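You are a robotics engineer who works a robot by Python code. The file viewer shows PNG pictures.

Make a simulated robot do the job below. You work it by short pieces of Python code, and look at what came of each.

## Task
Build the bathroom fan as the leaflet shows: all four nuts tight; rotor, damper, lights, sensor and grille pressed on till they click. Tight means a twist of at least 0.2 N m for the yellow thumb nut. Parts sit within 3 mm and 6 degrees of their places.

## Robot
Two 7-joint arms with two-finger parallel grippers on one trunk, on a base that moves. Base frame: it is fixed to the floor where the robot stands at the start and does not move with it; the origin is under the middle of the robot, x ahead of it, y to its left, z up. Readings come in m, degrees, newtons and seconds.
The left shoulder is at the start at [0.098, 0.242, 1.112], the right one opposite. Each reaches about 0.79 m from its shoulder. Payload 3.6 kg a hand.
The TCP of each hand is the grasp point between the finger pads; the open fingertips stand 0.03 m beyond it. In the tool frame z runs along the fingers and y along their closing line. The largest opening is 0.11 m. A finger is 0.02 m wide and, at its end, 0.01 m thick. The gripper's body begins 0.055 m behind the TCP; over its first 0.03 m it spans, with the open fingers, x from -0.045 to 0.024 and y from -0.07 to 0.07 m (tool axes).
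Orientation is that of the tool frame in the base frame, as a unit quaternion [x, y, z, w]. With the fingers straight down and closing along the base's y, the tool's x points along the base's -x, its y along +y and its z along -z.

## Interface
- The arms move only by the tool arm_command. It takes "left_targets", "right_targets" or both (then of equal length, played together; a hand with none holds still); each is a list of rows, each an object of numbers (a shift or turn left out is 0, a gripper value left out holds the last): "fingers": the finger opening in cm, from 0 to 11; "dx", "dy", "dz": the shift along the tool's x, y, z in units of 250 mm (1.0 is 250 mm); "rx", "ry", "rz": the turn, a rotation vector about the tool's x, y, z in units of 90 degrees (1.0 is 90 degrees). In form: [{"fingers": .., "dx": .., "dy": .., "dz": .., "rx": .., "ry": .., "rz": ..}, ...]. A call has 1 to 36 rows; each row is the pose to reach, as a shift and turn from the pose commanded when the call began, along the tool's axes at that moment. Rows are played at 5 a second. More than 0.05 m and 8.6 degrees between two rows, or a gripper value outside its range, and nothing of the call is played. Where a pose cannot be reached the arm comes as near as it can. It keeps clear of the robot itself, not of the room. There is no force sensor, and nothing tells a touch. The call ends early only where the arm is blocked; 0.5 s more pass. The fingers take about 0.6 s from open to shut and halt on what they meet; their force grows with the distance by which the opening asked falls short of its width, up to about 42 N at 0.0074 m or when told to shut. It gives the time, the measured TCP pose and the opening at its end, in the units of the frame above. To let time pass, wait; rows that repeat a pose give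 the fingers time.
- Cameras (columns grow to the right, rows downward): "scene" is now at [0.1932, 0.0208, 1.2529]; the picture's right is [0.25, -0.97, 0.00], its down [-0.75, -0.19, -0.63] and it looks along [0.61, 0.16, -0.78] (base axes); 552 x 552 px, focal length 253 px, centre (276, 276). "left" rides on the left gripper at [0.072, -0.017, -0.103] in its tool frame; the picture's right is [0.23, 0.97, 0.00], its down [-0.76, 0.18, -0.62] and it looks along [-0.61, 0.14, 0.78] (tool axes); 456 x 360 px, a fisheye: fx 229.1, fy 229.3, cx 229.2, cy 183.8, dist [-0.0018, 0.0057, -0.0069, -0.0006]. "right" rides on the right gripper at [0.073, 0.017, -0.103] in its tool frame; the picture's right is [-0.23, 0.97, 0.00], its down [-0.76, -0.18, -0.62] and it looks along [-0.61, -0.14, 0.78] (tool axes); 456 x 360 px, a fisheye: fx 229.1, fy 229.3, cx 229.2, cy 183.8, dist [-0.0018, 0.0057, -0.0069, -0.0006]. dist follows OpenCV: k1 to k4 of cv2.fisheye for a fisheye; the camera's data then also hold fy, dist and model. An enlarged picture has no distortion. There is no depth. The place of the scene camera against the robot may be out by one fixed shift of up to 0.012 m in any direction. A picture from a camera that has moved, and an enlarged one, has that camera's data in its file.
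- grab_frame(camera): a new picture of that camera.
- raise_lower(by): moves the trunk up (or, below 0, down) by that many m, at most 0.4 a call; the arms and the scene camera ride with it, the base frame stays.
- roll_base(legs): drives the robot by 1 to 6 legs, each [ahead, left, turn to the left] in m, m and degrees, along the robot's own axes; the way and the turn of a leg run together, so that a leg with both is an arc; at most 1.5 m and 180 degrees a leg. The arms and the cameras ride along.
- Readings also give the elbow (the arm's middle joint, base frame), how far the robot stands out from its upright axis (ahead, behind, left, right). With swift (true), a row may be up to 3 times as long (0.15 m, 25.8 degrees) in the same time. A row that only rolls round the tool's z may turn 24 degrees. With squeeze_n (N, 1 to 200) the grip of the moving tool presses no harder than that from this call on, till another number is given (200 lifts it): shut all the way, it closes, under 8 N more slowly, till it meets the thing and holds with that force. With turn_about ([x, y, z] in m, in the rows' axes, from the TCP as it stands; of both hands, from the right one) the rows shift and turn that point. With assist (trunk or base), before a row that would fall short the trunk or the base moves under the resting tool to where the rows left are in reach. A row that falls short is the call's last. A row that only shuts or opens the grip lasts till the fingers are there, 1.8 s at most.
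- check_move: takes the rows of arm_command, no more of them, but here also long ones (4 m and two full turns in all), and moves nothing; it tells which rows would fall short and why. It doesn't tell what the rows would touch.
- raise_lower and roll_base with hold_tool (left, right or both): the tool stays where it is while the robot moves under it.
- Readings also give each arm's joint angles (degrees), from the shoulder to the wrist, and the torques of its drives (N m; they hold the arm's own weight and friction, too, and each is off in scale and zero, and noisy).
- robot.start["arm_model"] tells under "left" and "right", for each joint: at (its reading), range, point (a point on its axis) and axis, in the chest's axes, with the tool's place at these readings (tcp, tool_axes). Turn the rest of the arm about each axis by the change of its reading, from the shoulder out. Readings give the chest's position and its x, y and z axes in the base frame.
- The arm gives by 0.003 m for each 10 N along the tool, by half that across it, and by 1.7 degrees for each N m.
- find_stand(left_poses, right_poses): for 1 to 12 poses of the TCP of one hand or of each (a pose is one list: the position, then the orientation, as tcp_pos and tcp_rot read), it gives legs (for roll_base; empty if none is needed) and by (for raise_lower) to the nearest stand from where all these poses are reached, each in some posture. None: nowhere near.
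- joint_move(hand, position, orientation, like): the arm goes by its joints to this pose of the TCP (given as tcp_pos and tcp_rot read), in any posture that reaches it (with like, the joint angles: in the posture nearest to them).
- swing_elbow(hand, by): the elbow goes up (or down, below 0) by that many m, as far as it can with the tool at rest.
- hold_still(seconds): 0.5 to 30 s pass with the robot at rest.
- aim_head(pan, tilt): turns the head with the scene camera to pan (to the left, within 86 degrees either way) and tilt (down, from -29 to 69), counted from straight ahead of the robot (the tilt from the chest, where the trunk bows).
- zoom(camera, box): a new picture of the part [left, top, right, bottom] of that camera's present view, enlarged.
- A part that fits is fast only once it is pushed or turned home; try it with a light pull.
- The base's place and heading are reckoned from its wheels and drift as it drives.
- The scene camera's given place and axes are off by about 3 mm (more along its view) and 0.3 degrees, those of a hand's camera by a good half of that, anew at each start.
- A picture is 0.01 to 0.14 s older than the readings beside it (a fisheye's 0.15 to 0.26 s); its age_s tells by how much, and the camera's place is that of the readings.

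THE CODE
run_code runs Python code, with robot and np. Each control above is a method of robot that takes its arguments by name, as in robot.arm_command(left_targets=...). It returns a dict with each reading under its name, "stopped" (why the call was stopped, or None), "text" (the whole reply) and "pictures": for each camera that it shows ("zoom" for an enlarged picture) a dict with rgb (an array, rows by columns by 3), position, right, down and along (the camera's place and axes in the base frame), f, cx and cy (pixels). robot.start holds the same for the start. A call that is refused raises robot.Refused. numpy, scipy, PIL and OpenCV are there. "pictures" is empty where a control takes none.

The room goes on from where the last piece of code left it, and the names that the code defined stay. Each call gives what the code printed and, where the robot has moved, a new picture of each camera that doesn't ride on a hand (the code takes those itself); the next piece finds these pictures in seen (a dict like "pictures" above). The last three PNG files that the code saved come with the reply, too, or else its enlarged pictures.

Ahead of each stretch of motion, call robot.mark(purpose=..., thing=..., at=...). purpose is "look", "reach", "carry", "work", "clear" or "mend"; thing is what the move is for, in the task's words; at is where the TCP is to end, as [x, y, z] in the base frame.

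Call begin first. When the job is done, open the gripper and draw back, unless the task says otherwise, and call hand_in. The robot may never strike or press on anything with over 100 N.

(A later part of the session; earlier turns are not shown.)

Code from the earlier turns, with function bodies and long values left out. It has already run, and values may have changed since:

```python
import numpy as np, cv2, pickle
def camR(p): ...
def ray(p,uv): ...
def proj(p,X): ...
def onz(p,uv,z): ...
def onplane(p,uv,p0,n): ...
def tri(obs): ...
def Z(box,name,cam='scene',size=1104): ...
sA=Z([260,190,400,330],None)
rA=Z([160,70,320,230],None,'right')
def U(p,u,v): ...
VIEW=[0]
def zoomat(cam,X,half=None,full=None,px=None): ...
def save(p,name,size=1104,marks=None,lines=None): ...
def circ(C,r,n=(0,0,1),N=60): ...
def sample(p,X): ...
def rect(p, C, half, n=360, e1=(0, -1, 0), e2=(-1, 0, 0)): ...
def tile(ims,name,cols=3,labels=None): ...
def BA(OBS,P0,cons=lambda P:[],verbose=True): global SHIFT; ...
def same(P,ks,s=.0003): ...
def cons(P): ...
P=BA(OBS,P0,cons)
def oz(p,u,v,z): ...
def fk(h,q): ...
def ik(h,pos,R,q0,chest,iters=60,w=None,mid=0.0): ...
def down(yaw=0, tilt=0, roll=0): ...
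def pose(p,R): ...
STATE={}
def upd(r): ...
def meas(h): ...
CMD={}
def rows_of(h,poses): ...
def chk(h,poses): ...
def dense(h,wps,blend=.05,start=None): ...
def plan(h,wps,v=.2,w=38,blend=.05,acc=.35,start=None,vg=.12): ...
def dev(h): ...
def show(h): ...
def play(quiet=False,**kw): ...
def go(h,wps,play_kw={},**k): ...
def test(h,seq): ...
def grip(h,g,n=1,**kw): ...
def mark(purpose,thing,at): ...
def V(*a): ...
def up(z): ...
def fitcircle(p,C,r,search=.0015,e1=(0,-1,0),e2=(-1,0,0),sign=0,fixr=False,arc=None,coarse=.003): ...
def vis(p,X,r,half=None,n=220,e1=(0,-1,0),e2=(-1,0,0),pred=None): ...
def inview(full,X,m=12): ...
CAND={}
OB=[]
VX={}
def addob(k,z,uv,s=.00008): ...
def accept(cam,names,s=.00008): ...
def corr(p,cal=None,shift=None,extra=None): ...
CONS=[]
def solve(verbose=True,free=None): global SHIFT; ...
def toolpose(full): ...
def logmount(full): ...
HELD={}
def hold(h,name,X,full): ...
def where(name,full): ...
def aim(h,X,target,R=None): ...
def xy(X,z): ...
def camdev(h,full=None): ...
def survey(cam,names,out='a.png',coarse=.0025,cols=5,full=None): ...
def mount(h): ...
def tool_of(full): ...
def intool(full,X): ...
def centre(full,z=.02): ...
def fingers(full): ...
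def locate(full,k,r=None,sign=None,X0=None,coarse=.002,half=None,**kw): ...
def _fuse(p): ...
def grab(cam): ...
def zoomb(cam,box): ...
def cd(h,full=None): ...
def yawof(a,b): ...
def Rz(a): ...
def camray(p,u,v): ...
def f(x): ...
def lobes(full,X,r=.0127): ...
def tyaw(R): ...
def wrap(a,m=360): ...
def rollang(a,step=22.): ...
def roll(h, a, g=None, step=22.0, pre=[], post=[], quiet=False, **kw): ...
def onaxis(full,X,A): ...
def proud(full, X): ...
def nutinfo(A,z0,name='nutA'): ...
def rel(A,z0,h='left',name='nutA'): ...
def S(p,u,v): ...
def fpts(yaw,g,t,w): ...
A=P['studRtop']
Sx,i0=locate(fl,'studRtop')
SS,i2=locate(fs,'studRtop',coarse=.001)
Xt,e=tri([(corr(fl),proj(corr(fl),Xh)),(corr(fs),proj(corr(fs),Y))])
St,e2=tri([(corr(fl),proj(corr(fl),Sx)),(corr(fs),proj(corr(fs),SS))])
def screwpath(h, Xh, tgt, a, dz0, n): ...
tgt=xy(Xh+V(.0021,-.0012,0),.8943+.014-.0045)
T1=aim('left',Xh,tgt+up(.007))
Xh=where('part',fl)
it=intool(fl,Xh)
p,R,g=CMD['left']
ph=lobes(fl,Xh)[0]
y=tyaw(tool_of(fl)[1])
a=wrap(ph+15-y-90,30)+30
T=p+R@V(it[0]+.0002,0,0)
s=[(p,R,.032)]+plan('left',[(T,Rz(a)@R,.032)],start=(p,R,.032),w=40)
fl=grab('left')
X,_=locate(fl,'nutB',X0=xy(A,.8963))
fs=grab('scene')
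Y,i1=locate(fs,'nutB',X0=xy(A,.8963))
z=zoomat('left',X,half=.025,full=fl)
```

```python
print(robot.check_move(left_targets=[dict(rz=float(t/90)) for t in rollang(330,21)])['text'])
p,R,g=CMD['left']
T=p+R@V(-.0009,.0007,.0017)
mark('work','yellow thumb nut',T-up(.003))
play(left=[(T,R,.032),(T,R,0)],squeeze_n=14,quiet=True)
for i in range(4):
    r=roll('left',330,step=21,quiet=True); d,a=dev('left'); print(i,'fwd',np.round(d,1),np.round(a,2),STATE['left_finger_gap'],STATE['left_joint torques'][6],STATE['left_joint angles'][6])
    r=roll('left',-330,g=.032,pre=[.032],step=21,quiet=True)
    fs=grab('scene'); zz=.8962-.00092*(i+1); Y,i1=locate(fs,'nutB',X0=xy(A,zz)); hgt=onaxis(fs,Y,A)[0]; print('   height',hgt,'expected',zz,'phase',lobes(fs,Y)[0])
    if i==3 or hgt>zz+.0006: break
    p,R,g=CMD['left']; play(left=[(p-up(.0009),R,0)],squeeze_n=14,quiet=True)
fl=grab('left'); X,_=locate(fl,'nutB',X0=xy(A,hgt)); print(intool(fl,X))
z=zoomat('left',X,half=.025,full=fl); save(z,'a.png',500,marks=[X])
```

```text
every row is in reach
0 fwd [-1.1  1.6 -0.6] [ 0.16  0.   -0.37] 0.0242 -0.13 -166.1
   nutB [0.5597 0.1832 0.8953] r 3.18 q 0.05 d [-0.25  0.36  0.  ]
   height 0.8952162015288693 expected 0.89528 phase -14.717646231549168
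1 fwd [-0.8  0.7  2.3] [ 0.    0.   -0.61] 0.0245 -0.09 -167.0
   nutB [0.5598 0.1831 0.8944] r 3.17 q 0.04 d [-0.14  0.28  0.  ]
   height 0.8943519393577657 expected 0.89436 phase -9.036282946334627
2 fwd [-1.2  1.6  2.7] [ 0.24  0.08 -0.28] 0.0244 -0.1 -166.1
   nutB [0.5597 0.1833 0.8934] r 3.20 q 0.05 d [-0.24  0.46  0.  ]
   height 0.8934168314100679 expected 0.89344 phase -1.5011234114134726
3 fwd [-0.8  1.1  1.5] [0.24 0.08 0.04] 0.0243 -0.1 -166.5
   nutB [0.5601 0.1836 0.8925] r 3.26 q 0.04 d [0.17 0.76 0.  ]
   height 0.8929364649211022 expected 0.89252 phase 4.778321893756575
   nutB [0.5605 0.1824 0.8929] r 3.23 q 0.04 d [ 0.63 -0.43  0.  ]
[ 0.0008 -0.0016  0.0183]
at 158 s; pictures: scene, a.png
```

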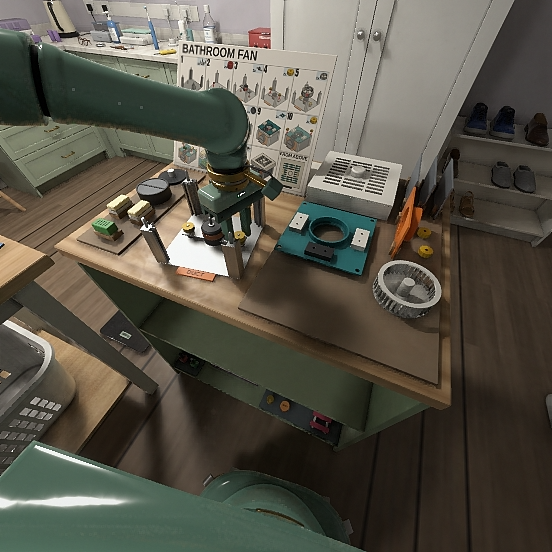

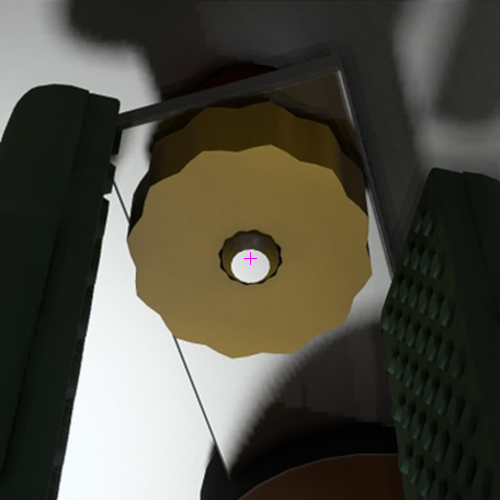

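```python
def tighten(h,A,z0,name,base,lim=.36,maxa=150,first=14):
    tot=0; a=first
    while tot<maxa:
        roll(h,a,step=10,quiet=True); tot+=a
        t=abs(STATE[h+'_joint torques'][6]-base); print('turned',tot,'torque %.2f'%t)
        if t>=lim: break
        a=20 if t<.08 else float(np.clip((.46-t)/.018,6,16))
    return t
p,R,g=CMD['left']
y=tyaw(R); a=wrap(4.8+15-y-90,30); print(a)
mark('work','yellow thumb nut',p)
play(left=[(p+R@V(.0003,-.0005,0),Rz(a/2)@R,.032),(p+R@V(.0003,-.0005,0),Rz(a)@R,.031),(p+R@V(.0003,-.0005,0),Rz(a)@R,0)],squeeze_n=40)
rel(A,.8927,name='nutB')
tighten('left',A,.8927,'nutB',-.07); show('left')
rel(A,.8927,name='nutB')
save(zoomat('left',xy(A,.8927),half=.03),'a.png',500)
```

```text
-11.457271273230447
left t 159.4 tcp [0.5597 0.1837 0.9137] dev mm [-1.2  1.   2.5] deg [ 0.15 -0.06 -0.26] gap 0.0241 
    q [121.3, 31.6, -119.3, 90.4, 131.0, -84.8, 126.2] tq [16.63, -0.37, 6.71, -3.22, -0.15, 0.48, -0.01]
   nutB [0.5606 0.1835 0.8927] r 3.28 q 0.04 d [0.69 0.63 0.  ]
   phase 3.1 yaw 49.6 rel -1.5 tq7 -0.01 yawdev -0.19
turned 14 torque 0.05
turned 34 torque 0.05
turned 54 torque 0.02
turned 74 torque 0.03
turned 94 torque 0.03
turned 114 torque 0.00
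turned 134 torque 0.05
turned 154 torque 0.25
left t 166.8 tcp [0.5604 0.185  0.9138] dev mm [-0.5  2.3  2.6] deg [-0.11 -0.23  0.23] gap 0.0241 
    q [102.1, 35.9, -91.2, 90.3, 123.8, -107.3, -15.3] tq [16.85, 0.02, 8.85, -1.29, -0.16, 0.5, -0.32]
   nutB [0.5599 0.1842 0.8927] r 3.28 q 0.06 d [-0.    1.39  0.  ]
   phase -1.1 yaw -103.9 rel -2.2 tq7 -0.32 yawdev 0.29
at 167 s; pictures: scene, a.png
```

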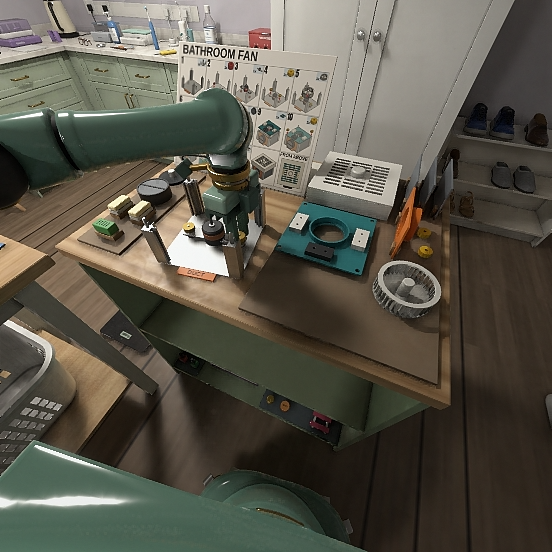

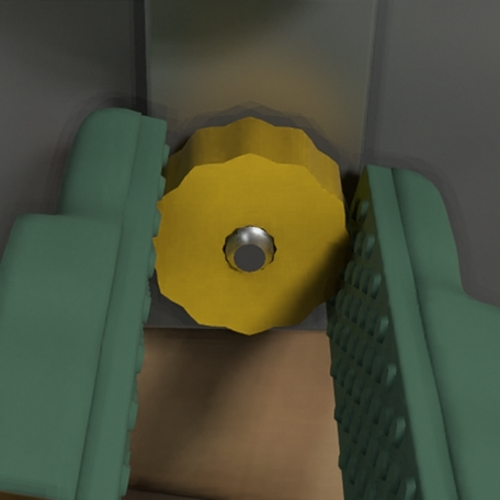

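```python
tighten('left',A,.8927,'nutB',-.07,first=10,maxa=25); show('left')
rel(A,.8927,name='nutB')
fs=grab('scene'); survey('scene',['nutC','nutD','covFR','covBL','FL'],None,coarse=.002)
z=zoomat('scene',P['rotor'],half=.07,full=fs); save(z,'a.png',600,lines=[circ(P['rotor'],.052)])
```

```text
turned 10 torque 0.29
turned 19.44444444444445 torque 0.48
left t 168.2 tcp [0.5605 0.1849 0.9138] dev mm [-0.4  2.2  2.6] deg [-0.06  0.36  0.72] gap 0.024 
    q [99.9, 35.8, -87.9, 90.1, 123.7, -110.4, -32.9] tq [16.84, -0.99, 8.96, -0.18, 0.33, 0.62, -0.55]
   nutB [0.5599 0.1841 0.8927] r 3.29 q 0.08 d [-0.05  1.3   0.  ]
   phase 9.9 yaw -122.9 rel -2.3 tq7 -0.55 yawdev 0.79
s nutC r3.19 q0.04 [-0.07  0.15]
s nutD r3.18 q0.04 [-0.07  0.14]
s covFR r4.39 q0.06 [-0.05  0.08]
s covBL r4.41 q0.04 [-0.05  0.16]
s FL r2.00 q0.06 [0.34 0.63]
at 168 s; pictures: scene, a.png
```

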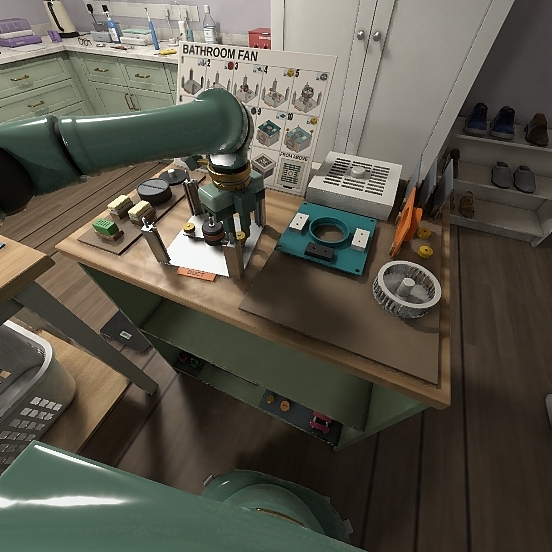

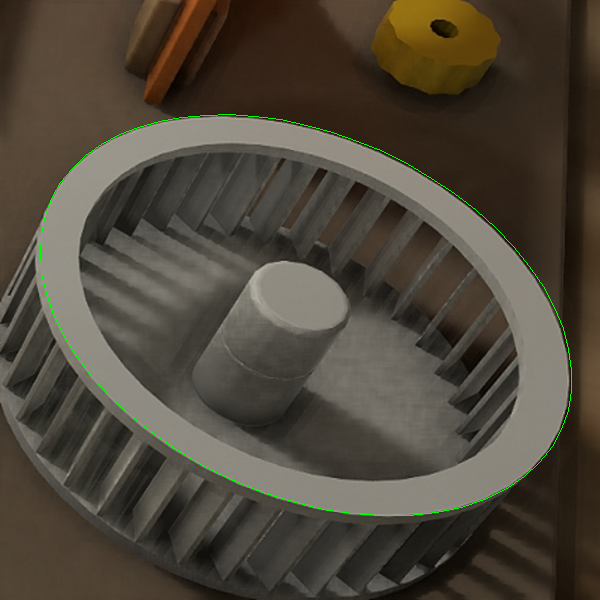

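```python
CAND.clear()
FC=(P['studLtop']+P['studRtop'])/2
P['shaft']=xy(FC,.9245)
fl=grab('left')
zs=zoomat('scene',P['shaft']-up(.006),half=.018,full=fs); save(zs,'a.png',700,marks=[P['shaft']],lines=[circ(P['shaft']-up(.016),.0065)])
print(proj(corr(fl),P['shaft']))
zl=zoomat('left',P['shaft']-up(.006),half=.018,full=fl); save(zl,'b.png',700,marks=[P['shaft']],lines=[circ(P['shaft']-up(.016),.0065)])
print(robot.check_move(left_targets=rows_of('left',[(xy(CMD['left'][0],1.04),CMD['left'][1],None),(xy(P['rotor'],1.03),down(-20),None),(xy(P['rotor'],.91),down(-20),None)]))['text'])
```

```text
[182.0678  81.3268]
every row is in reach
at 168 s; pictures: scene, a.png, b.png
```

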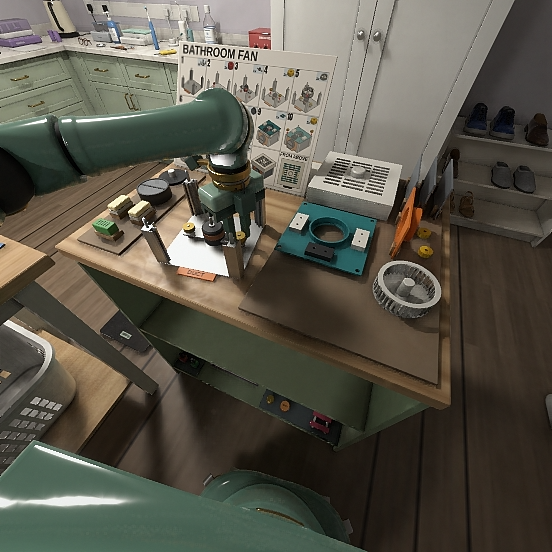

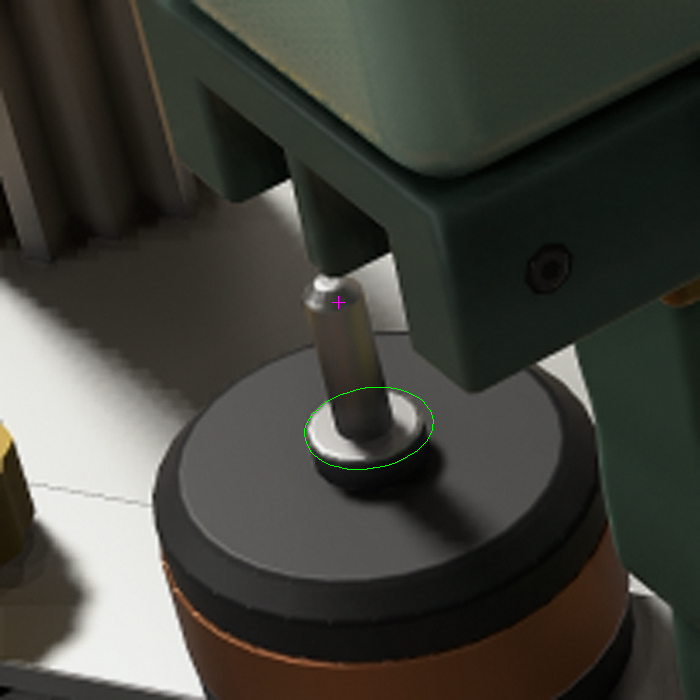

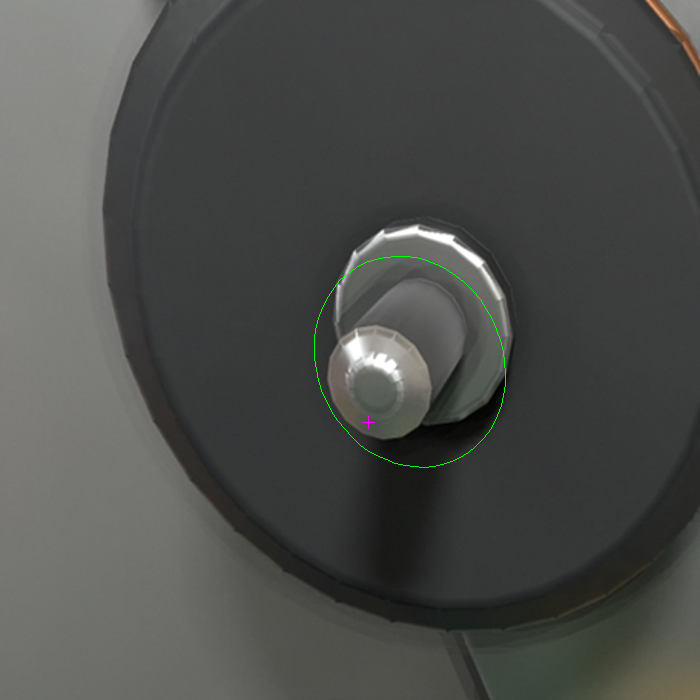

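```python
def px(p,u,v,size): s=p['rgb'].shape[1]/size; return np.array([u*s,v*s])
i,l=survey('left',['studRtop','studLtop','FL'],None,coarse=.002,full=fl)
i2,l2=survey('scene',['studLtop','FL'],None,coarse=.001,full=fs)
tile(i+i2,'b.png',5,l+l2)
addob('shaft',zs,px(zs,327,283,700),.00015); addob('shaft',zl,px(zl,375,384,700))
P['collar']=xy(FC,.9085); addob('collar',zs,px(zs,364,431,700),.00015); addob('collar',zl,px(zl,423,326,700),.00015)
p,R,g=CMD['left']
mark('clear','yellow thumb nut',xy(p,1.0))
grip('left',.032,quiet=True)
R=Rz(-20-tyaw(R))@R
T=xy(P['rotor'],.965)+V(.002,-.001,0)
mark('reach','rotor',T)
go('left',[(xy(p,.96),),(xy(p,1.04),Rz(-90)@R),(xy(T,1.03),R,.034),(T,)],blend=.06,w=41)
fl2=grab('left'); cd('left',fl2)
X,im=locate(fl2,'rotor',r=.052,sign=0,coarse=.003,search=.001,arc=(0,180))
z=zoomat('left',P['rotor'],half=.07,full=fl2); save(z,'a.png',800,lines=[circ(X,.052),circ(X+up(.001),.0095)])
```

```text
l studRtop r2.00 q0.04 [-0.2   0.97]
s studLtop r2.00 q0.04 [0.34 0.58]
s FL r2.00 q0.06 [0.34 0.64]
left t 173.0 tcp [ 0.5069 -0.1491  0.9657] dev mm [-0.6 -0.1  0.7] deg [ 0.27  0.19 -0.28] gap 0.0332 
    q [112.9, -19.3, -97.6, 51.0, 138.5, -106.6, 82.9] tq [16.73, 3.0, 5.5, -2.67, 0.01, 0.29, -0.1]
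  fused tcp [ 0.5071 -0.1485  0.966 ] dev [-0.35  0.51  0.96] [ 0.17  0.21 -0.29]
   rotor [ 0.5042 -0.148   0.903 ] r 50.10 q 0.06 d [-1.3   0.02  0.  ]
at 173 s; pictures: scene, b.png, a.png
```

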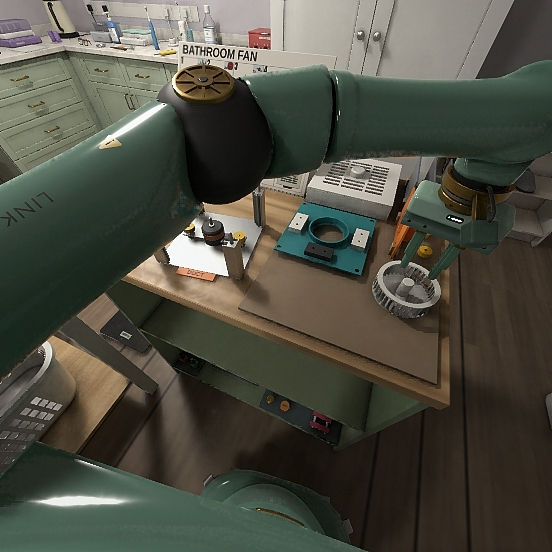

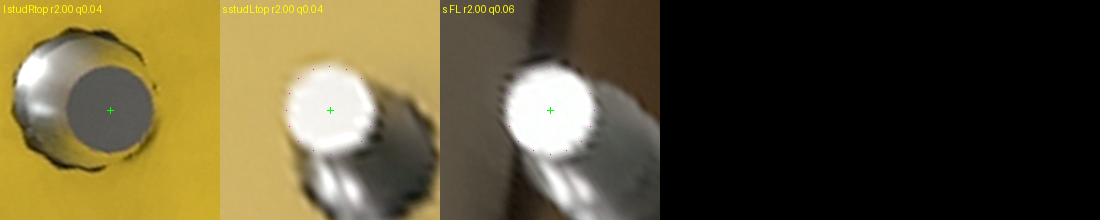

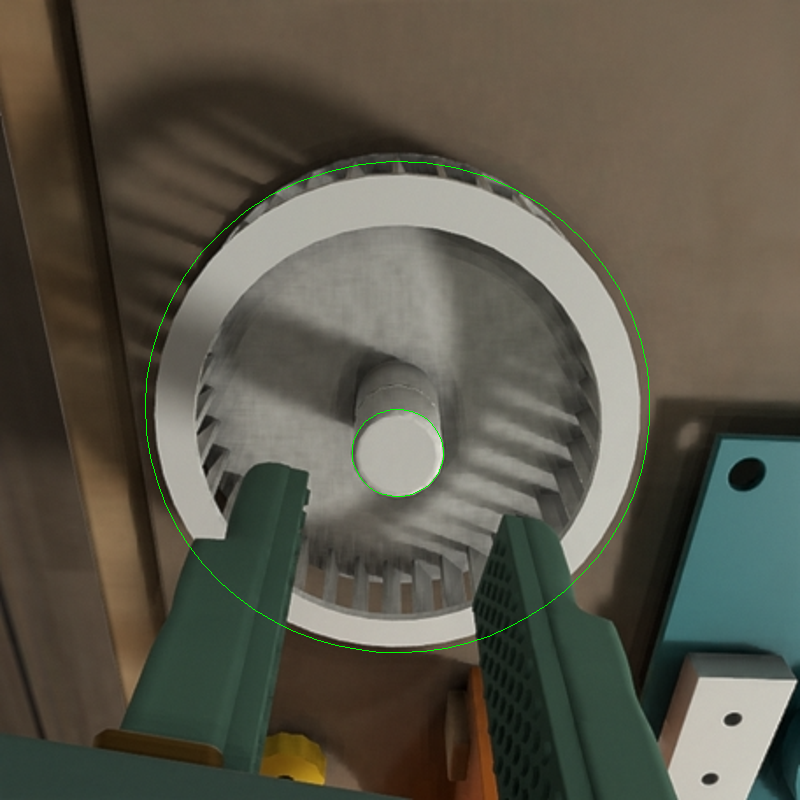

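```python
def settle(t=.5):
    r=robot.hold_still(seconds=t); upd(r); VIEW[0]+=1
cand_keep=dict(CAND)
print(fl2['age_s'],grab('left')['age_s'])
fl3=grab('left'); X,im=locate(fl3,'rotor',r=.051,sign=0,coarse=.003,search=.0015)
settle()
fl2=grab('left'); cd('left',fl2)
X,im=locate(fl2,'rotor',r=.051,sign=0,coarse=.003,search=.0015)
z=zoomat('left',P['rotor'],half=.07,full=fl2); save(z,'a.png',600,lines=[circ(X,.052),circ(X+up(.001),.0095)])
```

```text
0.214 0.214
   rotor [ 0.5044 -0.148   0.903 ] r 50.20 q 0.06 d [-1.14 -0.01  0.  ]
  fused tcp [ 0.5071 -0.1484  0.9664] dev [-0.36  0.62  1.45] [ 0.09  0.18 -0.31]
   rotor [ 0.5062 -0.1481  0.903 ] r 51.73 q 0.06 d [ 0.74 -0.15  0.  ]
at 174 s; pictures: scene, a.png
```

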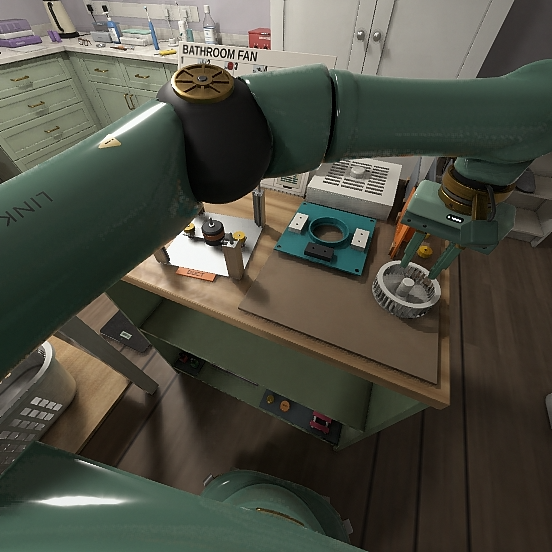

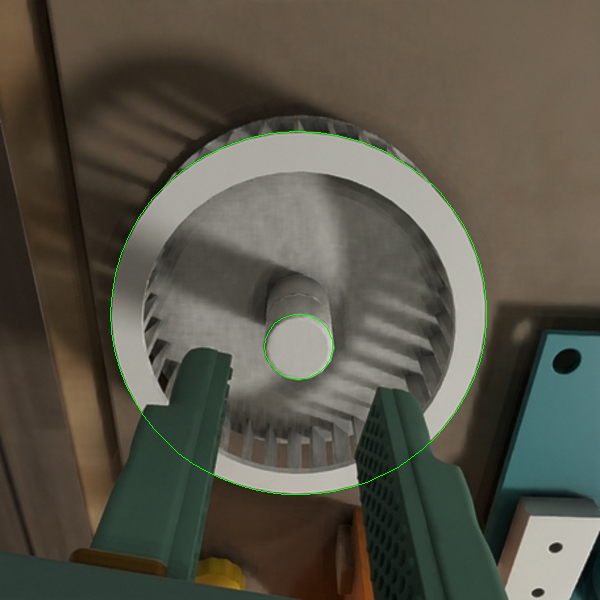

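```python
src=open('/workdir/lib12.py').read()
src=src[src.index('def solve'):src.index('def lobes')].replace("(ex[:,:3]/SV[0]).ravel(),(ex[:,3:]/SV[1]).ravel()","(ex/vs).ravel()").replace("    nv=len(views);","    vs=np.array([VS.get(v,[SV[0]]*3+[SV[1]]*3) for v in views])\n    nv=len(views);")
open('/workdir/lib14.py','w').write(src); exec(src)
VS={}
print(sorted(set(o[1] for o in OB)))
for v in set(o[1] for o in OB):
    if v[0]!='scene' and v[1]>0 and v!=zl['view']: VS[v]=[np.radians(.12)]*3+[.0008,.0008,.003]
    if v[0]=='scene': VS[v]=[np.radians(.02)]*3+[.0002]*3
def retire(names,suf):
    OB[:]=[((o[0]+suf,)+o[1:]) if o[0] in names else o for o in OB]
    for n in names: P[n+suf]=P[n].copy()
retire(['studLtop','studRtop','FL'],'_0')
CONS.append(lambda P: same(P,['studLtop_0','studRtop_0','studLtop','studRtop'],.0001)+same(P,['FL_0','FL'],.0001)+[(np.linalg.norm(P['studLtop']-P['studRtop'])-np.linalg.norm(P['studLtop_0']-P['studRtop_0']))/.0001]+list((P['shaft']-P['collar'])[:2]/.0001))
CAND.update(cand_keep); accept('left',['studRtop']); accept('scene',['studLtop','FL'])
addob('rotor',z,proj(corr(z),X))
fs=grab('scene'); Y,_=locate(fs,'rotor',r=.052,sign=0,coarse=.002,search=.001,arc=(0,200)); 
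survey('scene',['studRtop','studLtop','covFR','covFL','nutC'],'b.png',coarse=.001); accept('scene',['studRtop','studLtop','covFR','covFL','nutC'])
zs2=zoomat('scene',P['rotor'],half=.07,full=fs); addob('rotor',zs2,proj(corr(zs2),Y))
solve()
for k in ['shaft','collar','studLtop','studRtop','studLtop_0','studRtop_0','FL','FL_0','rotor','nutA','red1','covFR']: print(k,P[k])
X,im=locate(fl2,'rotor',r=.052,sign=0,coarse=.002,search=.001)
T=CMD['left'][0]+(X+up(.005)-centre(fl2,0))
mark('reach','rotor',T)
go('left',[(T+up(.03),),(T,)],v=.08,blend=.005)
grip('left',0,squeeze_n=200)
fl=grab('left'); cd('left',fl)
X,im=locate(fl,'rotor',r=.052,sign=0,coarse=.002,search=.001,arc=(0,180)); print(intool(fl,X))
z=zoomat('left',P['rotor'],half=.07,full=fl); save(z,'a.png',700,lines=[circ(X,.052),circ(X+up(.001),.0095)])
```

```text
[('left', 0), ('left', 1), ('left', 4), ('left', 8), ('left', 11), ('left', 15), ('left', 20), ('left', 22), ('left', 25), ('left', 52), ('left', 81), ('right', 0), ('right', 1), ('scene', 0), ('scene', 1), ('scene', 81)]
   rotor [ 0.5052 -0.1476  0.903 ] r 51.83 q 0.04 d [-0.32  0.38  0.  ]
s studRtop r2.00 q0.03 [0.05 0.52]
s studLtop r2.00 q0.15 [0.28 0.54]
s covFR r4.41 q0.05 [0.   0.11]
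s covFL r4.47 q0.04 [-0.14  0.11]
s nutC r3.19 q0.04 [-0.04  0.16]
scene [-0.018  0.413  0.163] [0.95 1.03 0.07] sd [0.06 0.06 0.06] [2.8 2.8 2.8]
left [ 0.085 -0.044  0.045] [-0.02 -0.12  1.18] sd [0.06 0.06 0.06] [0.2 0.5 0.7]
right [-0.047  0.117  0.052] [-1.17 -0.66 -0.3 ] sd [0.08 0.08 0.08] [0.7 0.9 0.9]
shift [-2.71 -6.35 -3.88] rms 0.18 bad []
views {('left', 81): ([-0.0, -0.01, 0.01], [0.3, 0.0, 0.3]), ('left', 84): ([-0.01, 0.01, -0.0], [-0.2, -0.2, -0.1]), ('scene', 81): ([-0.0, -0.0, -0.0], [0.0, -0.0, 0.0]), ('scene', 84): ([-0.0, -0.0, -0.0], [0.0, 0.0, 0.0])}
shaft [0.562  0.2425 0.9251]
collar [0.562  0.2425 0.9063]
studLtop [0.5611 0.2995 0.8941]
studRtop [0.56   0.1834 0.8941]
studLtop_0 [0.5608 0.2991 0.8941]
studRtop_0 [0.56   0.183  0.8941]
FL [0.4802 0.3231 0.9694]
FL_0 [0.4798 0.3226 0.9694]
rotor [ 0.5071 -0.1484  0.9008]
nutA [ 0.4175 -0.0735  0.8813]
red1 [0.4274 0.0691 0.8773]
covFR [ 0.5313 -0.0641  0.8811]
   rotor [ 0.5071 -0.1485  0.9008] r 52.38 q 0.06 d [-0.02 -0.05  0.  ]
left t 175.1 tcp [ 0.5059 -0.1469  0.9049] dev mm [-1.8  1.7  0.5] deg [ 0.15  0.21 -0.28] gap 0.0332 
    q [106.1, -19.0, -100.3, 52.4, 130.6, -100.1, 80.9] tq [15.26, 0.85, 5.47, -2.65, -0.03, 0.24, -0.08]
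left t 175.6 tcp [ 0.5056 -0.147   0.9048] dev mm [-2.1  1.6  0.4] deg [0.15 0.21 0.19] gap 0.0191 
    q [106.1, -19.1, -100.3, 52.2, 130.7, -100.1, 81.4] tq [16.03, 0.76, 5.78, -2.52, 0.09, 0.18, -0.07]
  fused tcp [ 0.5067 -0.1472  0.9045] dev [-1.03  1.43  0.1 ] [0.09 0.19 0.22]
   rotor [ 0.5073 -0.1476  0.9008] r 52.56 q 0.07 d [0.15 0.79 0.  ]
[-0.0007 -0.0003  0.0037]
at 176 s; pictures: scene, b.png, a.png
```

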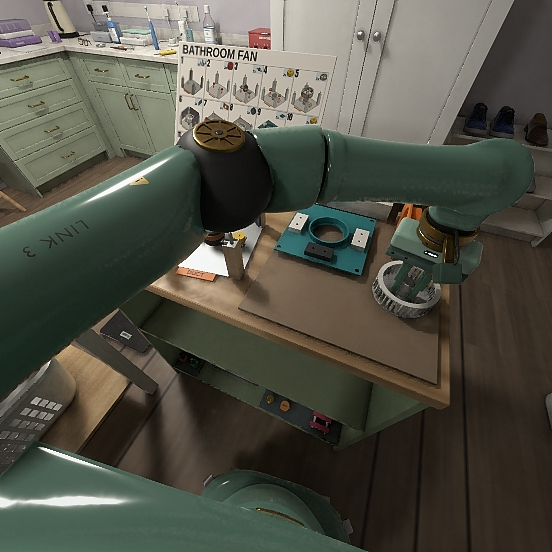

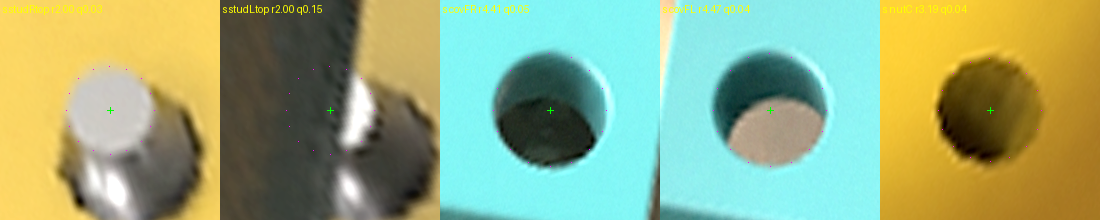

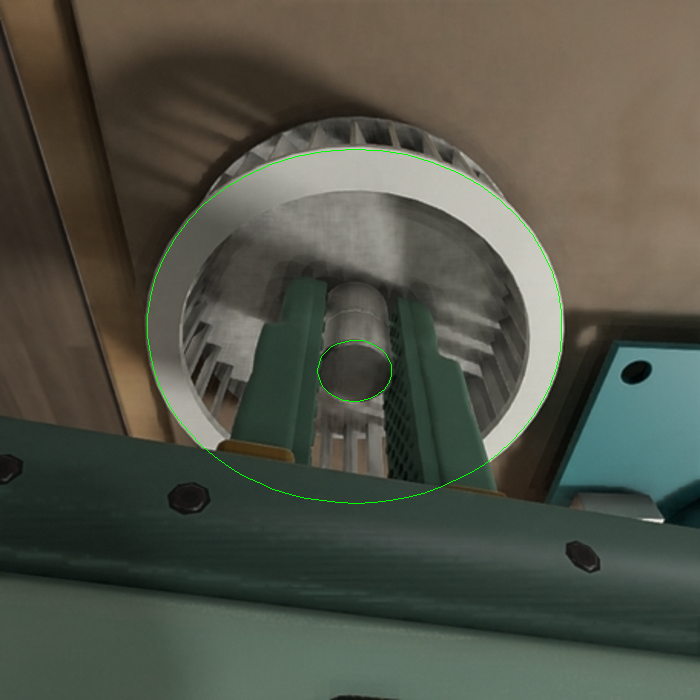

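```python
OB[:]=[o for o in OB if not (o[0]=='studLtop' and o[1]==('scene',84))]
hold('left','part',X,fl); HELD['part']*=.052/.05256; X=where('part',fl); print(X,intool(fl,X))
R=Rz(20)@CMD['left'][1]
T=aim('left',X,xy(P['shaft'],1.005),R)
mark('carry','rotor',T)
p=CMD['left'][0]
go('left',[(xy(p,.97),),(V(.51,-.06,1.045),),(xy(T,1.045)-V(.02,.03,0),R),(T,)],blend=[.04,.05,.03])
settle()
fl=grab('left'); cd('left',fl); fs=grab('scene')
Xh,im=locate(fl,'rotor',X0=where('part',fl),r=.052,sign=0,coarse=.001,search=.0005,arc=(0,180))
Y,im2=locate(fs,'rotor',X0=Xh,r=.052,sign=0,coarse=.002,search=.0007,arc=(20,200))
i,l=survey('left',['FL','studLtop','studRtop','covFL','sockS1','sockS2'],None)
tile(i+[im,im2],'b.png',5,l+['rot','rot scene'])
z=zoomat('scene',P['shaft']+up(.04),half=.09,full=fs); save(z,'a.png',900,marks=[P['shaft']],lines=[circ(Xh,.052),circ(Xh-up(.035),.052)])
```

```text
[ 0.5065 -0.1476  0.9019] [ 0.0001 -0.0004  0.0026]
left t 179.2 tcp [0.5621 0.2425 1.0088] dev mm [-1.5  0.6  1.3] deg [-0.23 -0.   -0.23] gap 0.0191 
    q [119.3, 42.0, -99.4, 88.4, 139.3, -112.5, 82.3] tq [16.01, -1.33, 7.71, -2.82, 0.04, 0.23, -0.06]
  fused tcp [0.5624 0.2424 1.0082] dev [-1.21  0.45  0.7 ] [-0.2   0.02 -0.2 ]
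   rotor [0.5622 0.2419 1.0056] r 51.91 q 0.11 d [-0.11 -0.02  0.  ]
   rotor [0.5606 0.2416 1.0056] r 51.66 q 0.04 d [-1.6  -0.34  0.  ]
l FL r2.00 q0.02 [0.76 0.19]
l studLtop r2.00 q0.17 [-1.48  1.28]
l studRtop r2.00 q0.12 [-0.3  -0.96]
l covFL r4.37 q0.03 [ 0.72 -0.6 ]
l sockS1 r2.41 q0.03 [ 0.61 -0.71]
l sockS2 r2.39 q0.03 [ 0.54 -0.74]
at 180 s; pictures: scene, b.png, a.png
```

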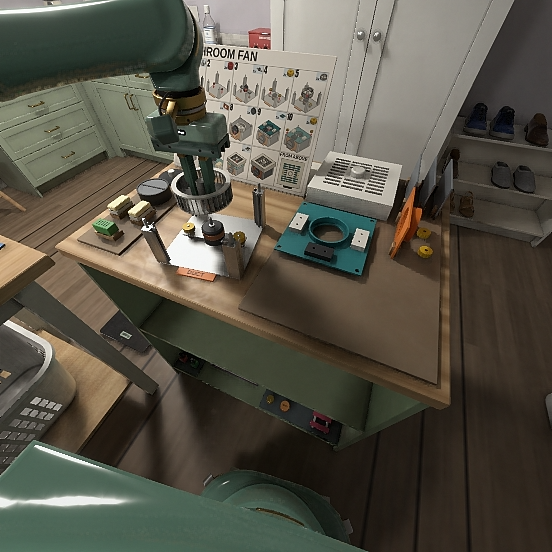

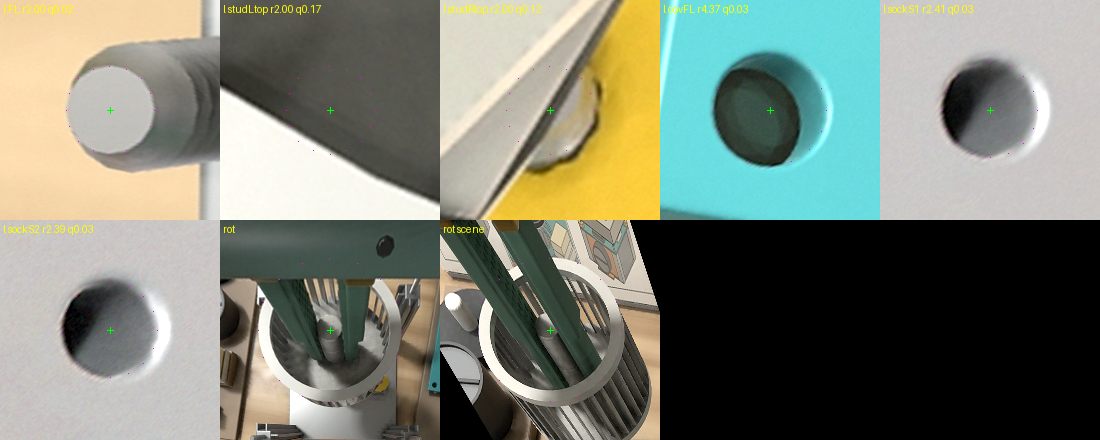

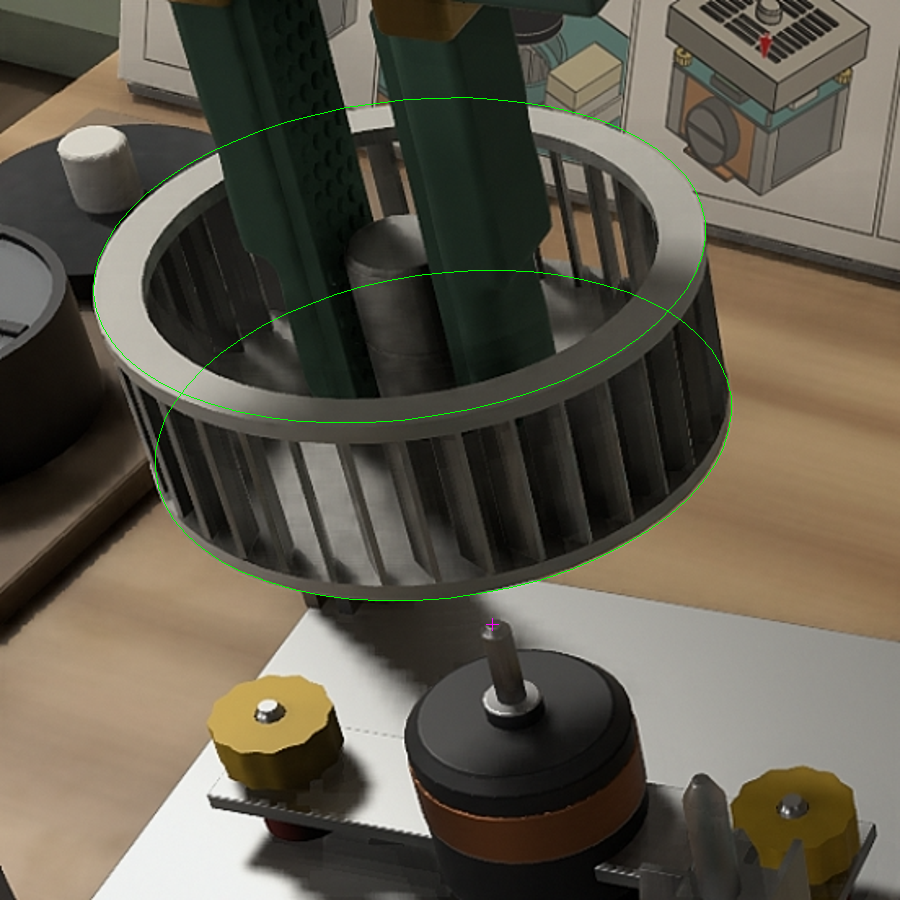

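```python
CAND.pop(('left','studLtop')); CAND.pop(('left','studRtop')); accept('left',['FL','covFL','sockS1','sockS2']); 
solve(False); print(VX[fl['view']])
Xh=where('part',fl); Xt,e=tri([(corr(fl),proj(corr(fl),Xh)),(corr(fs),proj(corr(fs),Y))]); print(Xh,Xt,e,P['shaft'],P['collar'])
Xh=(2*Xh+Xt)/3
T=aim('left',Xh,P['shaft']+up(.035-.005)); print(T-CMD['left'][0])
mark('carry','rotor',T)
go('left',[(T+up(.02),),(T,)],v=.05,blend=.01)
fl=grab('left'); cd('left',fl); print(where('part',fl))
```

```text
[-0.      0.0004  0.0004 -0.0004  0.0002 -0.0003]
[0.5619 0.2422 1.0053] [0.5621 0.2424 1.0047] [0.00013505451691137965, 0.00013505451691157334] [0.5621 0.2424 0.9254] [0.5621 0.2424 0.9066]
[ 0.0002  0.0002 -0.0497]
left t 181.2 tcp [0.5619 0.2443 0.9632] dev mm [-1.9  2.2  5.4] deg [-0.23 -0.11 -0.11] gap 0.0191 
    q [113.6, 42.9, -99.1, 89.9, 132.3, -107.1, 80.2] tq [13.74, -1.16, 5.56, -2.02, 0.22, 0.25, -0.03]
  fused tcp [0.5622 0.2444 0.9634] dev [-1.57  2.27  5.58] [-0.27 -0.16 -0.11]
[0.5621 0.244  0.9607]
at 181 s; pictures: scene
```

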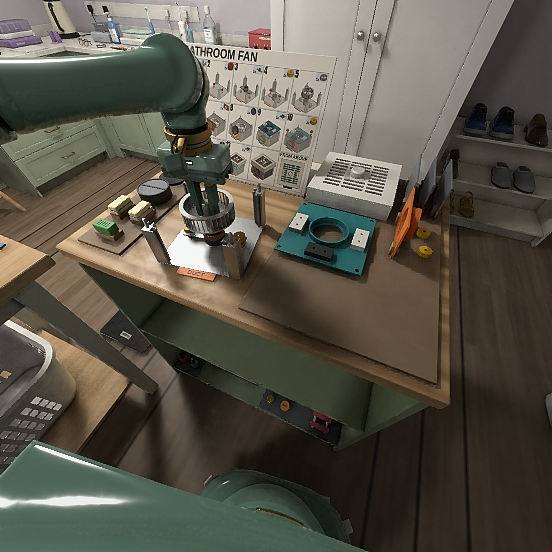

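```python
settle()
fl=grab('left'); cd('left',fl); fs=grab('scene')
Xh,im=locate(fl,'rotor',X0=where('part',fl),r=.052,sign=0,coarse=.001,search=.0005,arc=(0,180))
Y,im2=locate(fs,'rotor',X0=Xh,r=.052,sign=0,coarse=.002,search=.0007,arc=(20,200))
i,l=survey('left',['FL','covFL','sockS1','sockS2'],None)
i2,l2=survey('scene',['FL','studLtop'],None,coarse=.001)
tile(i+i2+[im,im2],'b.png',5,l+l2+['rot','rot scene'])
```

```text
fused tcp [0.5623 0.2444 0.9634] dev [-1.5   2.26  5.57] [-0.27 -0.07 -0.11]
   rotor [0.5617 0.244  0.9607] r 51.75 q 0.10 d [-0.49  0.    0.  ]
   rotor [0.5618 0.2429 0.9607] r 51.79 q 0.05 d [ 0.08 -1.07  0.  ]
l FL r2.00 q0.02 [-0.44  0.79]
l covFL r4.38 q0.04 [0.05 0.51]
l sockS1 r2.40 q0.04 [0.05 0.38]
s FL r2.00 q0.05 [-0.13  0.04]
s studLtop r2.00 q0.19 [ 0.39 -0.06]
at 182 s; pictures: scene, b.png
```

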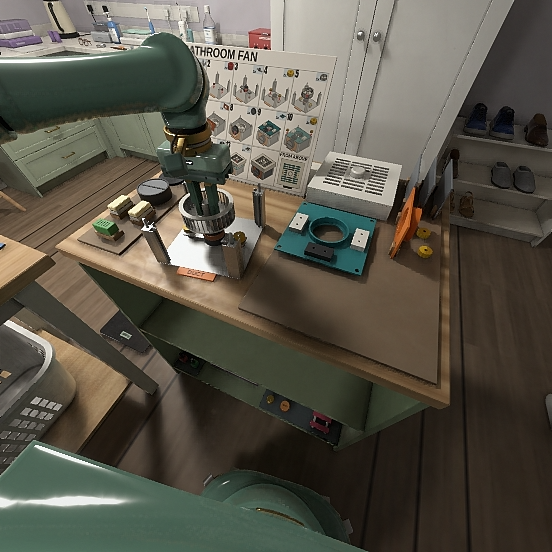

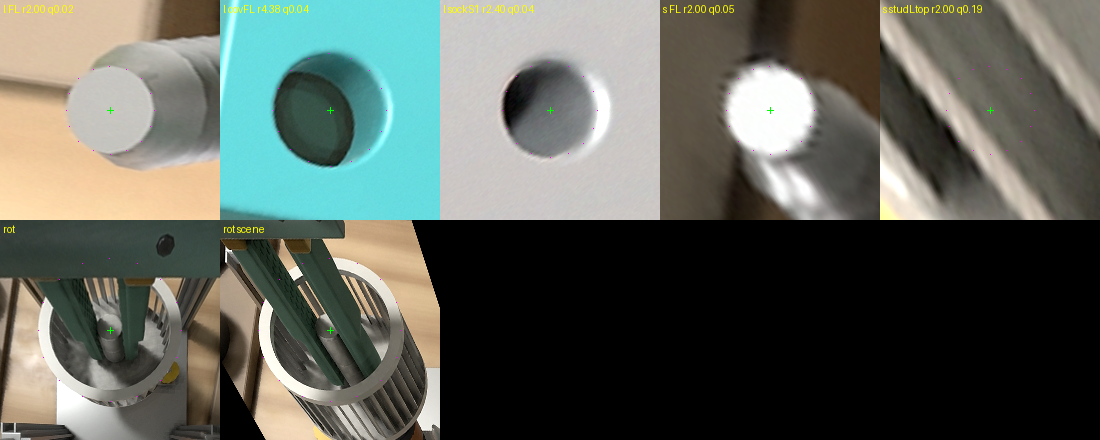

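```python
CAND.pop(('scene','studLtop')); accept('left',['FL','covFL','sockS1']); accept('scene',['FL']); solve(False); print(VX[fl['view']])
Xh,im=locate(fl,'rotor',X0=where('part',fl),r=.052,sign=0,coarse=.001,search=.0005,arc=(0,180))
print('rotor tri',tri([(corr(fl),proj(corr(fl),Xh)),(corr(fs),proj(corr(fs),Y))]))
for k in ['shaft','collar','studLtop','studRtop']: print(k,P[k])
print(VX[zl['view']],corr(zl)['position'])
# shaft height on the mat, from the start pictures
C0=(P['motL']+P['motR'])/2
ims=[]
for pic in (sA,rA):
    X_,r_,q_=fitcircle(pic,xy(C0,.9265),.0015,.0004,coarse=.0015); ims.append(vis(pic,xy(C0,.9265),.003,half=.008,n=300)); print(X_,r_,q_)
print(C0)
for pic in (zl,zs): ims.append(vis(pic,P['shaft'],.003,half=.008,n=300))
for pic in (zl,zs): ims.append(vis(pic,P['collar'],.006,half=.008,n=300))
for pic in (sA,rA): ims.append(vis(pic,xy(C0,.9083),.006,half=.008,n=300))
tile(ims,'a.png',4)
```

```text
[-0.0003  0.0002 -0.0007  0.0002 -0.0004 -0.0002]
   rotor [0.5622 0.2433 0.9605] r 51.86 q 0.12 d [-0.17 -0.07  0.  ]
rotor tri (array([0.5625, 0.2434, 0.9602]), [5.383994488554067e-05, 5.383994488547584e-05])
shaft [0.5621 0.2425 0.9253]
collar [0.5621 0.2425 0.9066]
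studLtop [0.5613 0.2995 0.8943]
studRtop [0.56   0.1834 0.8943]
[-0.0001 -0.0002  0.0002  0.0003 -0.      0.0004] [0.5857 0.2535 1.0167]
[0.4842 0.0378 0.9265] 0.00135638662829261 0.08534290846086559
[0.4837 0.0373 0.9265] 0.0009183935585320353 0.07252437253409008
[0.4857 0.0364 0.8795]
at 182 s; pictures: a.png
```

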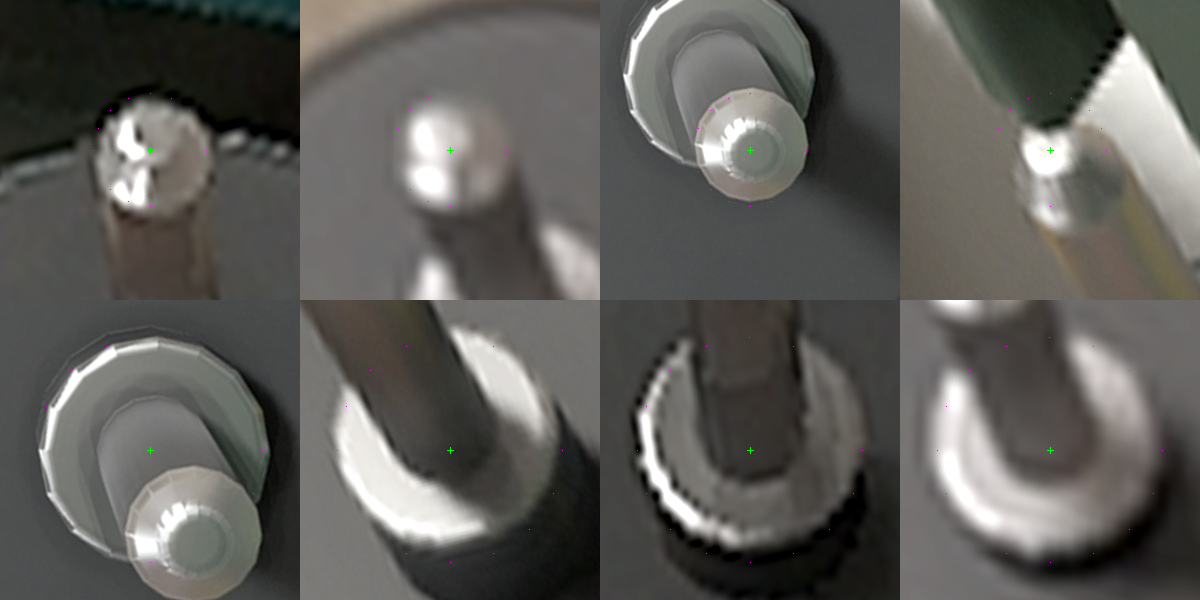

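```python
OB[:]=[o for o in OB if not (o[0] in('shaft','collar'))]
P['shaft']=V(.5612,.2416,.9263); P['collar']=V(.5612,.2416,.9083)
p,R,g=CMD['left']
T=p+V(-.0012,-.0017,-.001)
mark('mend','rotor',T)
s=[(p+up(.003),R,g),(p+V(-.0004,-.0006,.0055),R,g),(xy(T,p[2]+.0055),R,g)]+[(T+up(.0065*(1-t)),Rz(-12*t)@R,g) for t in (.25,.5,.75,1)]
play(left=s)
fl=grab('left'); cd('left',fl); print(where('part',fl))
```

```text
left t 183.4 tcp [0.5614 0.2425 0.9567] dev mm [-1.2  2.1 -0.1] deg [ 0.23 -0.02 -0.06] gap 0.0191 
    q [111.6, 42.9, -97.0, 90.5, 131.2, -108.4, 69.8] tq [16.23, -0.11, 8.17, -2.31, -0.23, 0.45, -0.1]
  fused tcp [0.5616 0.2417 0.9565] dev [-1.03  1.32 -0.32] [ 0.23  0.06 -0.04]
[0.5614 0.2413 0.9538]
at 183 s; pictures: scene
```

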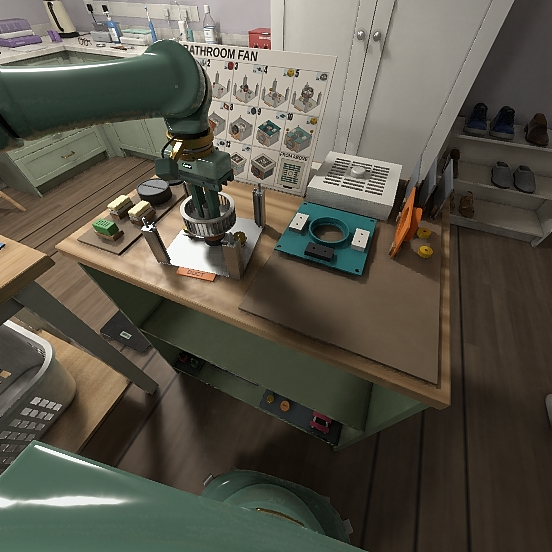

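```python
mark('work','rotor',CMD['left'][0]-up(.011))
go('left',[(CMD['left'][0]-up(.0115),)],v=.03); fl=grab('left'); cd('left',fl); print(where('part',fl))
go('left',[(CMD['left'][0]-up(.008),)],v=.02); fl=grab('left'); cd('left',fl); print(where('part',fl))
fs=grab('scene')
Xh,im=locate(fl,'rotor',X0=where('part',fl),r=.052,sign=0,coarse=.001,search=.0005,arc=(0,180))
Y,im2=locate(fs,'rotor',X0=Xh,r=.052,sign=0,coarse=.002,search=.0007,arc=(20,200)); print(onaxis(fs,Y,P['shaft']))
z=zoomat('scene',P['shaft'],half=.08,full=fs); save(z,'a.png',700)
```

```text
left t 184.2 tcp [0.5598 0.2419 0.9465] dev mm [-2.8  1.5  1.2] deg [ 0.33 -0.15  0.07] gap 0.0191 
    q [110.3, 42.9, -97.0, 90.7, 129.6, -107.2, 69.5] tq [16.63, -1.54, 8.24, -2.21, 0.04, 0.79, -0.09]
  fused tcp [0.5607 0.2422 0.9468] dev [-1.88  1.77  1.49] [ 0.31 -0.1   0.05]
[0.5606 0.2418 0.9441]
left t 185.0 tcp [0.5608 0.2422 0.9463] dev mm [-1.8  1.8  9. ] deg [ 0.11 -0.01  0.07] gap 0.0191 
    q [109.9, 43.0, -96.9, 90.5, 129.5, -107.0, 69.2] tq [9.07, -2.31, 4.08, -0.74, 0.51, 1.22, -0.05]
  fused tcp [0.5611 0.2419 0.9458] dev [-1.48  1.52  8.52] [0.1  0.07 0.02]
[0.561  0.2415 0.9431]
   rotor [0.561  0.2416 0.9431] r 51.97 q 0.08 d [0.04 0.08 0.  ]
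   rotor [0.5606 0.2412 0.9431] r 52.02 q 0.05 d [-0.46 -0.37  0.  ]
(np.float64(0.9426173149363558), np.float64(0.0034795609821418427))
at 185 s; pictures: scene, a.png
```

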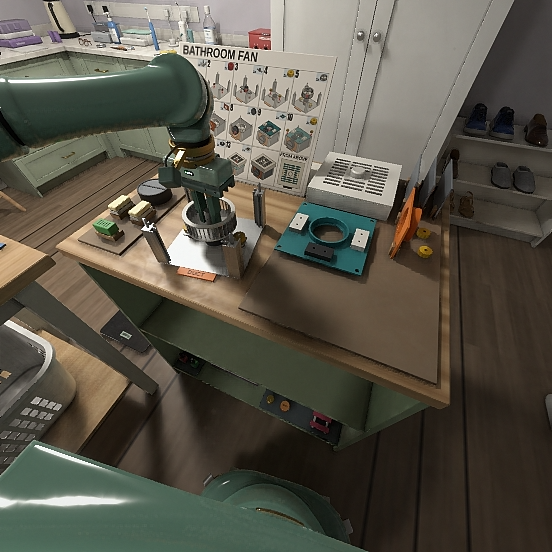

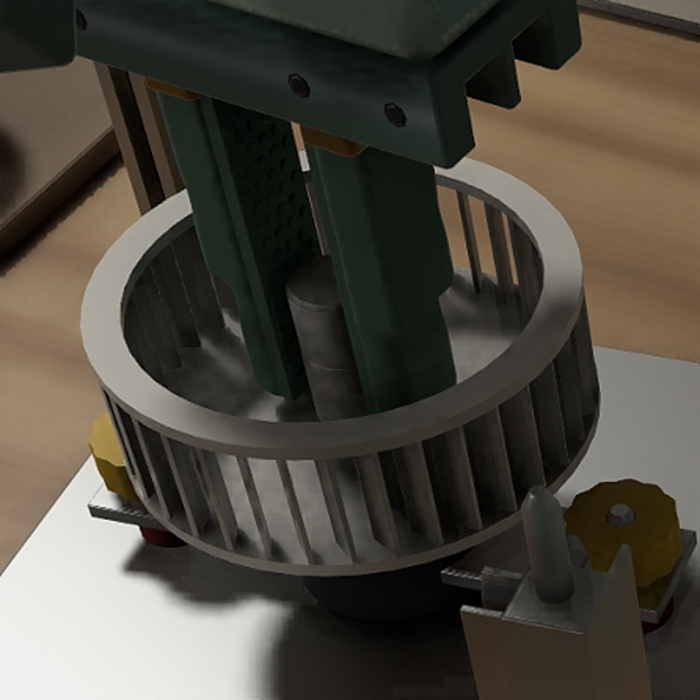

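```python
def rotorz():
    fs=grab('scene'); Y,_=locate(fs,'rotor',X0=xy(P['shaft'],.943),r=.052,sign=0,coarse=.003,search=.0005,arc=(20,200)); F_,_=locate(fs,'FL',coarse=.0015)
    print('rotor z',onaxis(fs,Y,P['shaft']),'FL z',onaxis(fs,F_,P['FL']))
rotorz()
mark('work','rotor',CMD['left'][0]+up(.011))
go('left',[(CMD['left'][0]+up(.011),)],v=.03); cd('left'); rotorz()
```

```text
rotor [0.5608 0.2415 0.943 ] r 51.95 q 0.04 d [-0.38 -0.12  0.  ]
   FL [0.4803 0.3232 0.9696] r 2.00 q 0.05 d [-0.02  0.05  0.  ]
rotor z (np.float64(0.9427299701369478), np.float64(0.09680051193569768)) FL z (np.float64(0.9696250412922802), np.float64(0.04768321496726824))
left t 186.3 tcp [0.5616 0.242  0.9501] dev mm [-1.   1.6  1.8] deg [0.24 0.09 0.07] gap 0.0191 
    q [110.6, 42.8, -97.0, 90.4, 130.3, -107.7, 69.5] tq [17.33, -1.62, 7.99, -2.32, -0.04, 0.65, -0.07]
  fused tcp [0.5616 0.2417 0.9504] dev [-1.01  1.23  2.09] [ 0.19  0.14 -0.02]
   rotor [0.5633 0.242  0.943 ] r 52.80 q 0.08 d [2.1 0.4 0. ]
   FL [0.4803 0.3232 0.9696] r 2.00 q 0.07 d [0.04 0.01 0.  ]
rotor z (np.float64(0.9444024857135647), np.float64(0.757045727054874)) FL z (np.float64(0.9696278088078626), np.float64(0.021423631834262002))
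at 186 s; pictures: scene, 640_zoom.png, 644_zoom.png, 645_zoom.png
```

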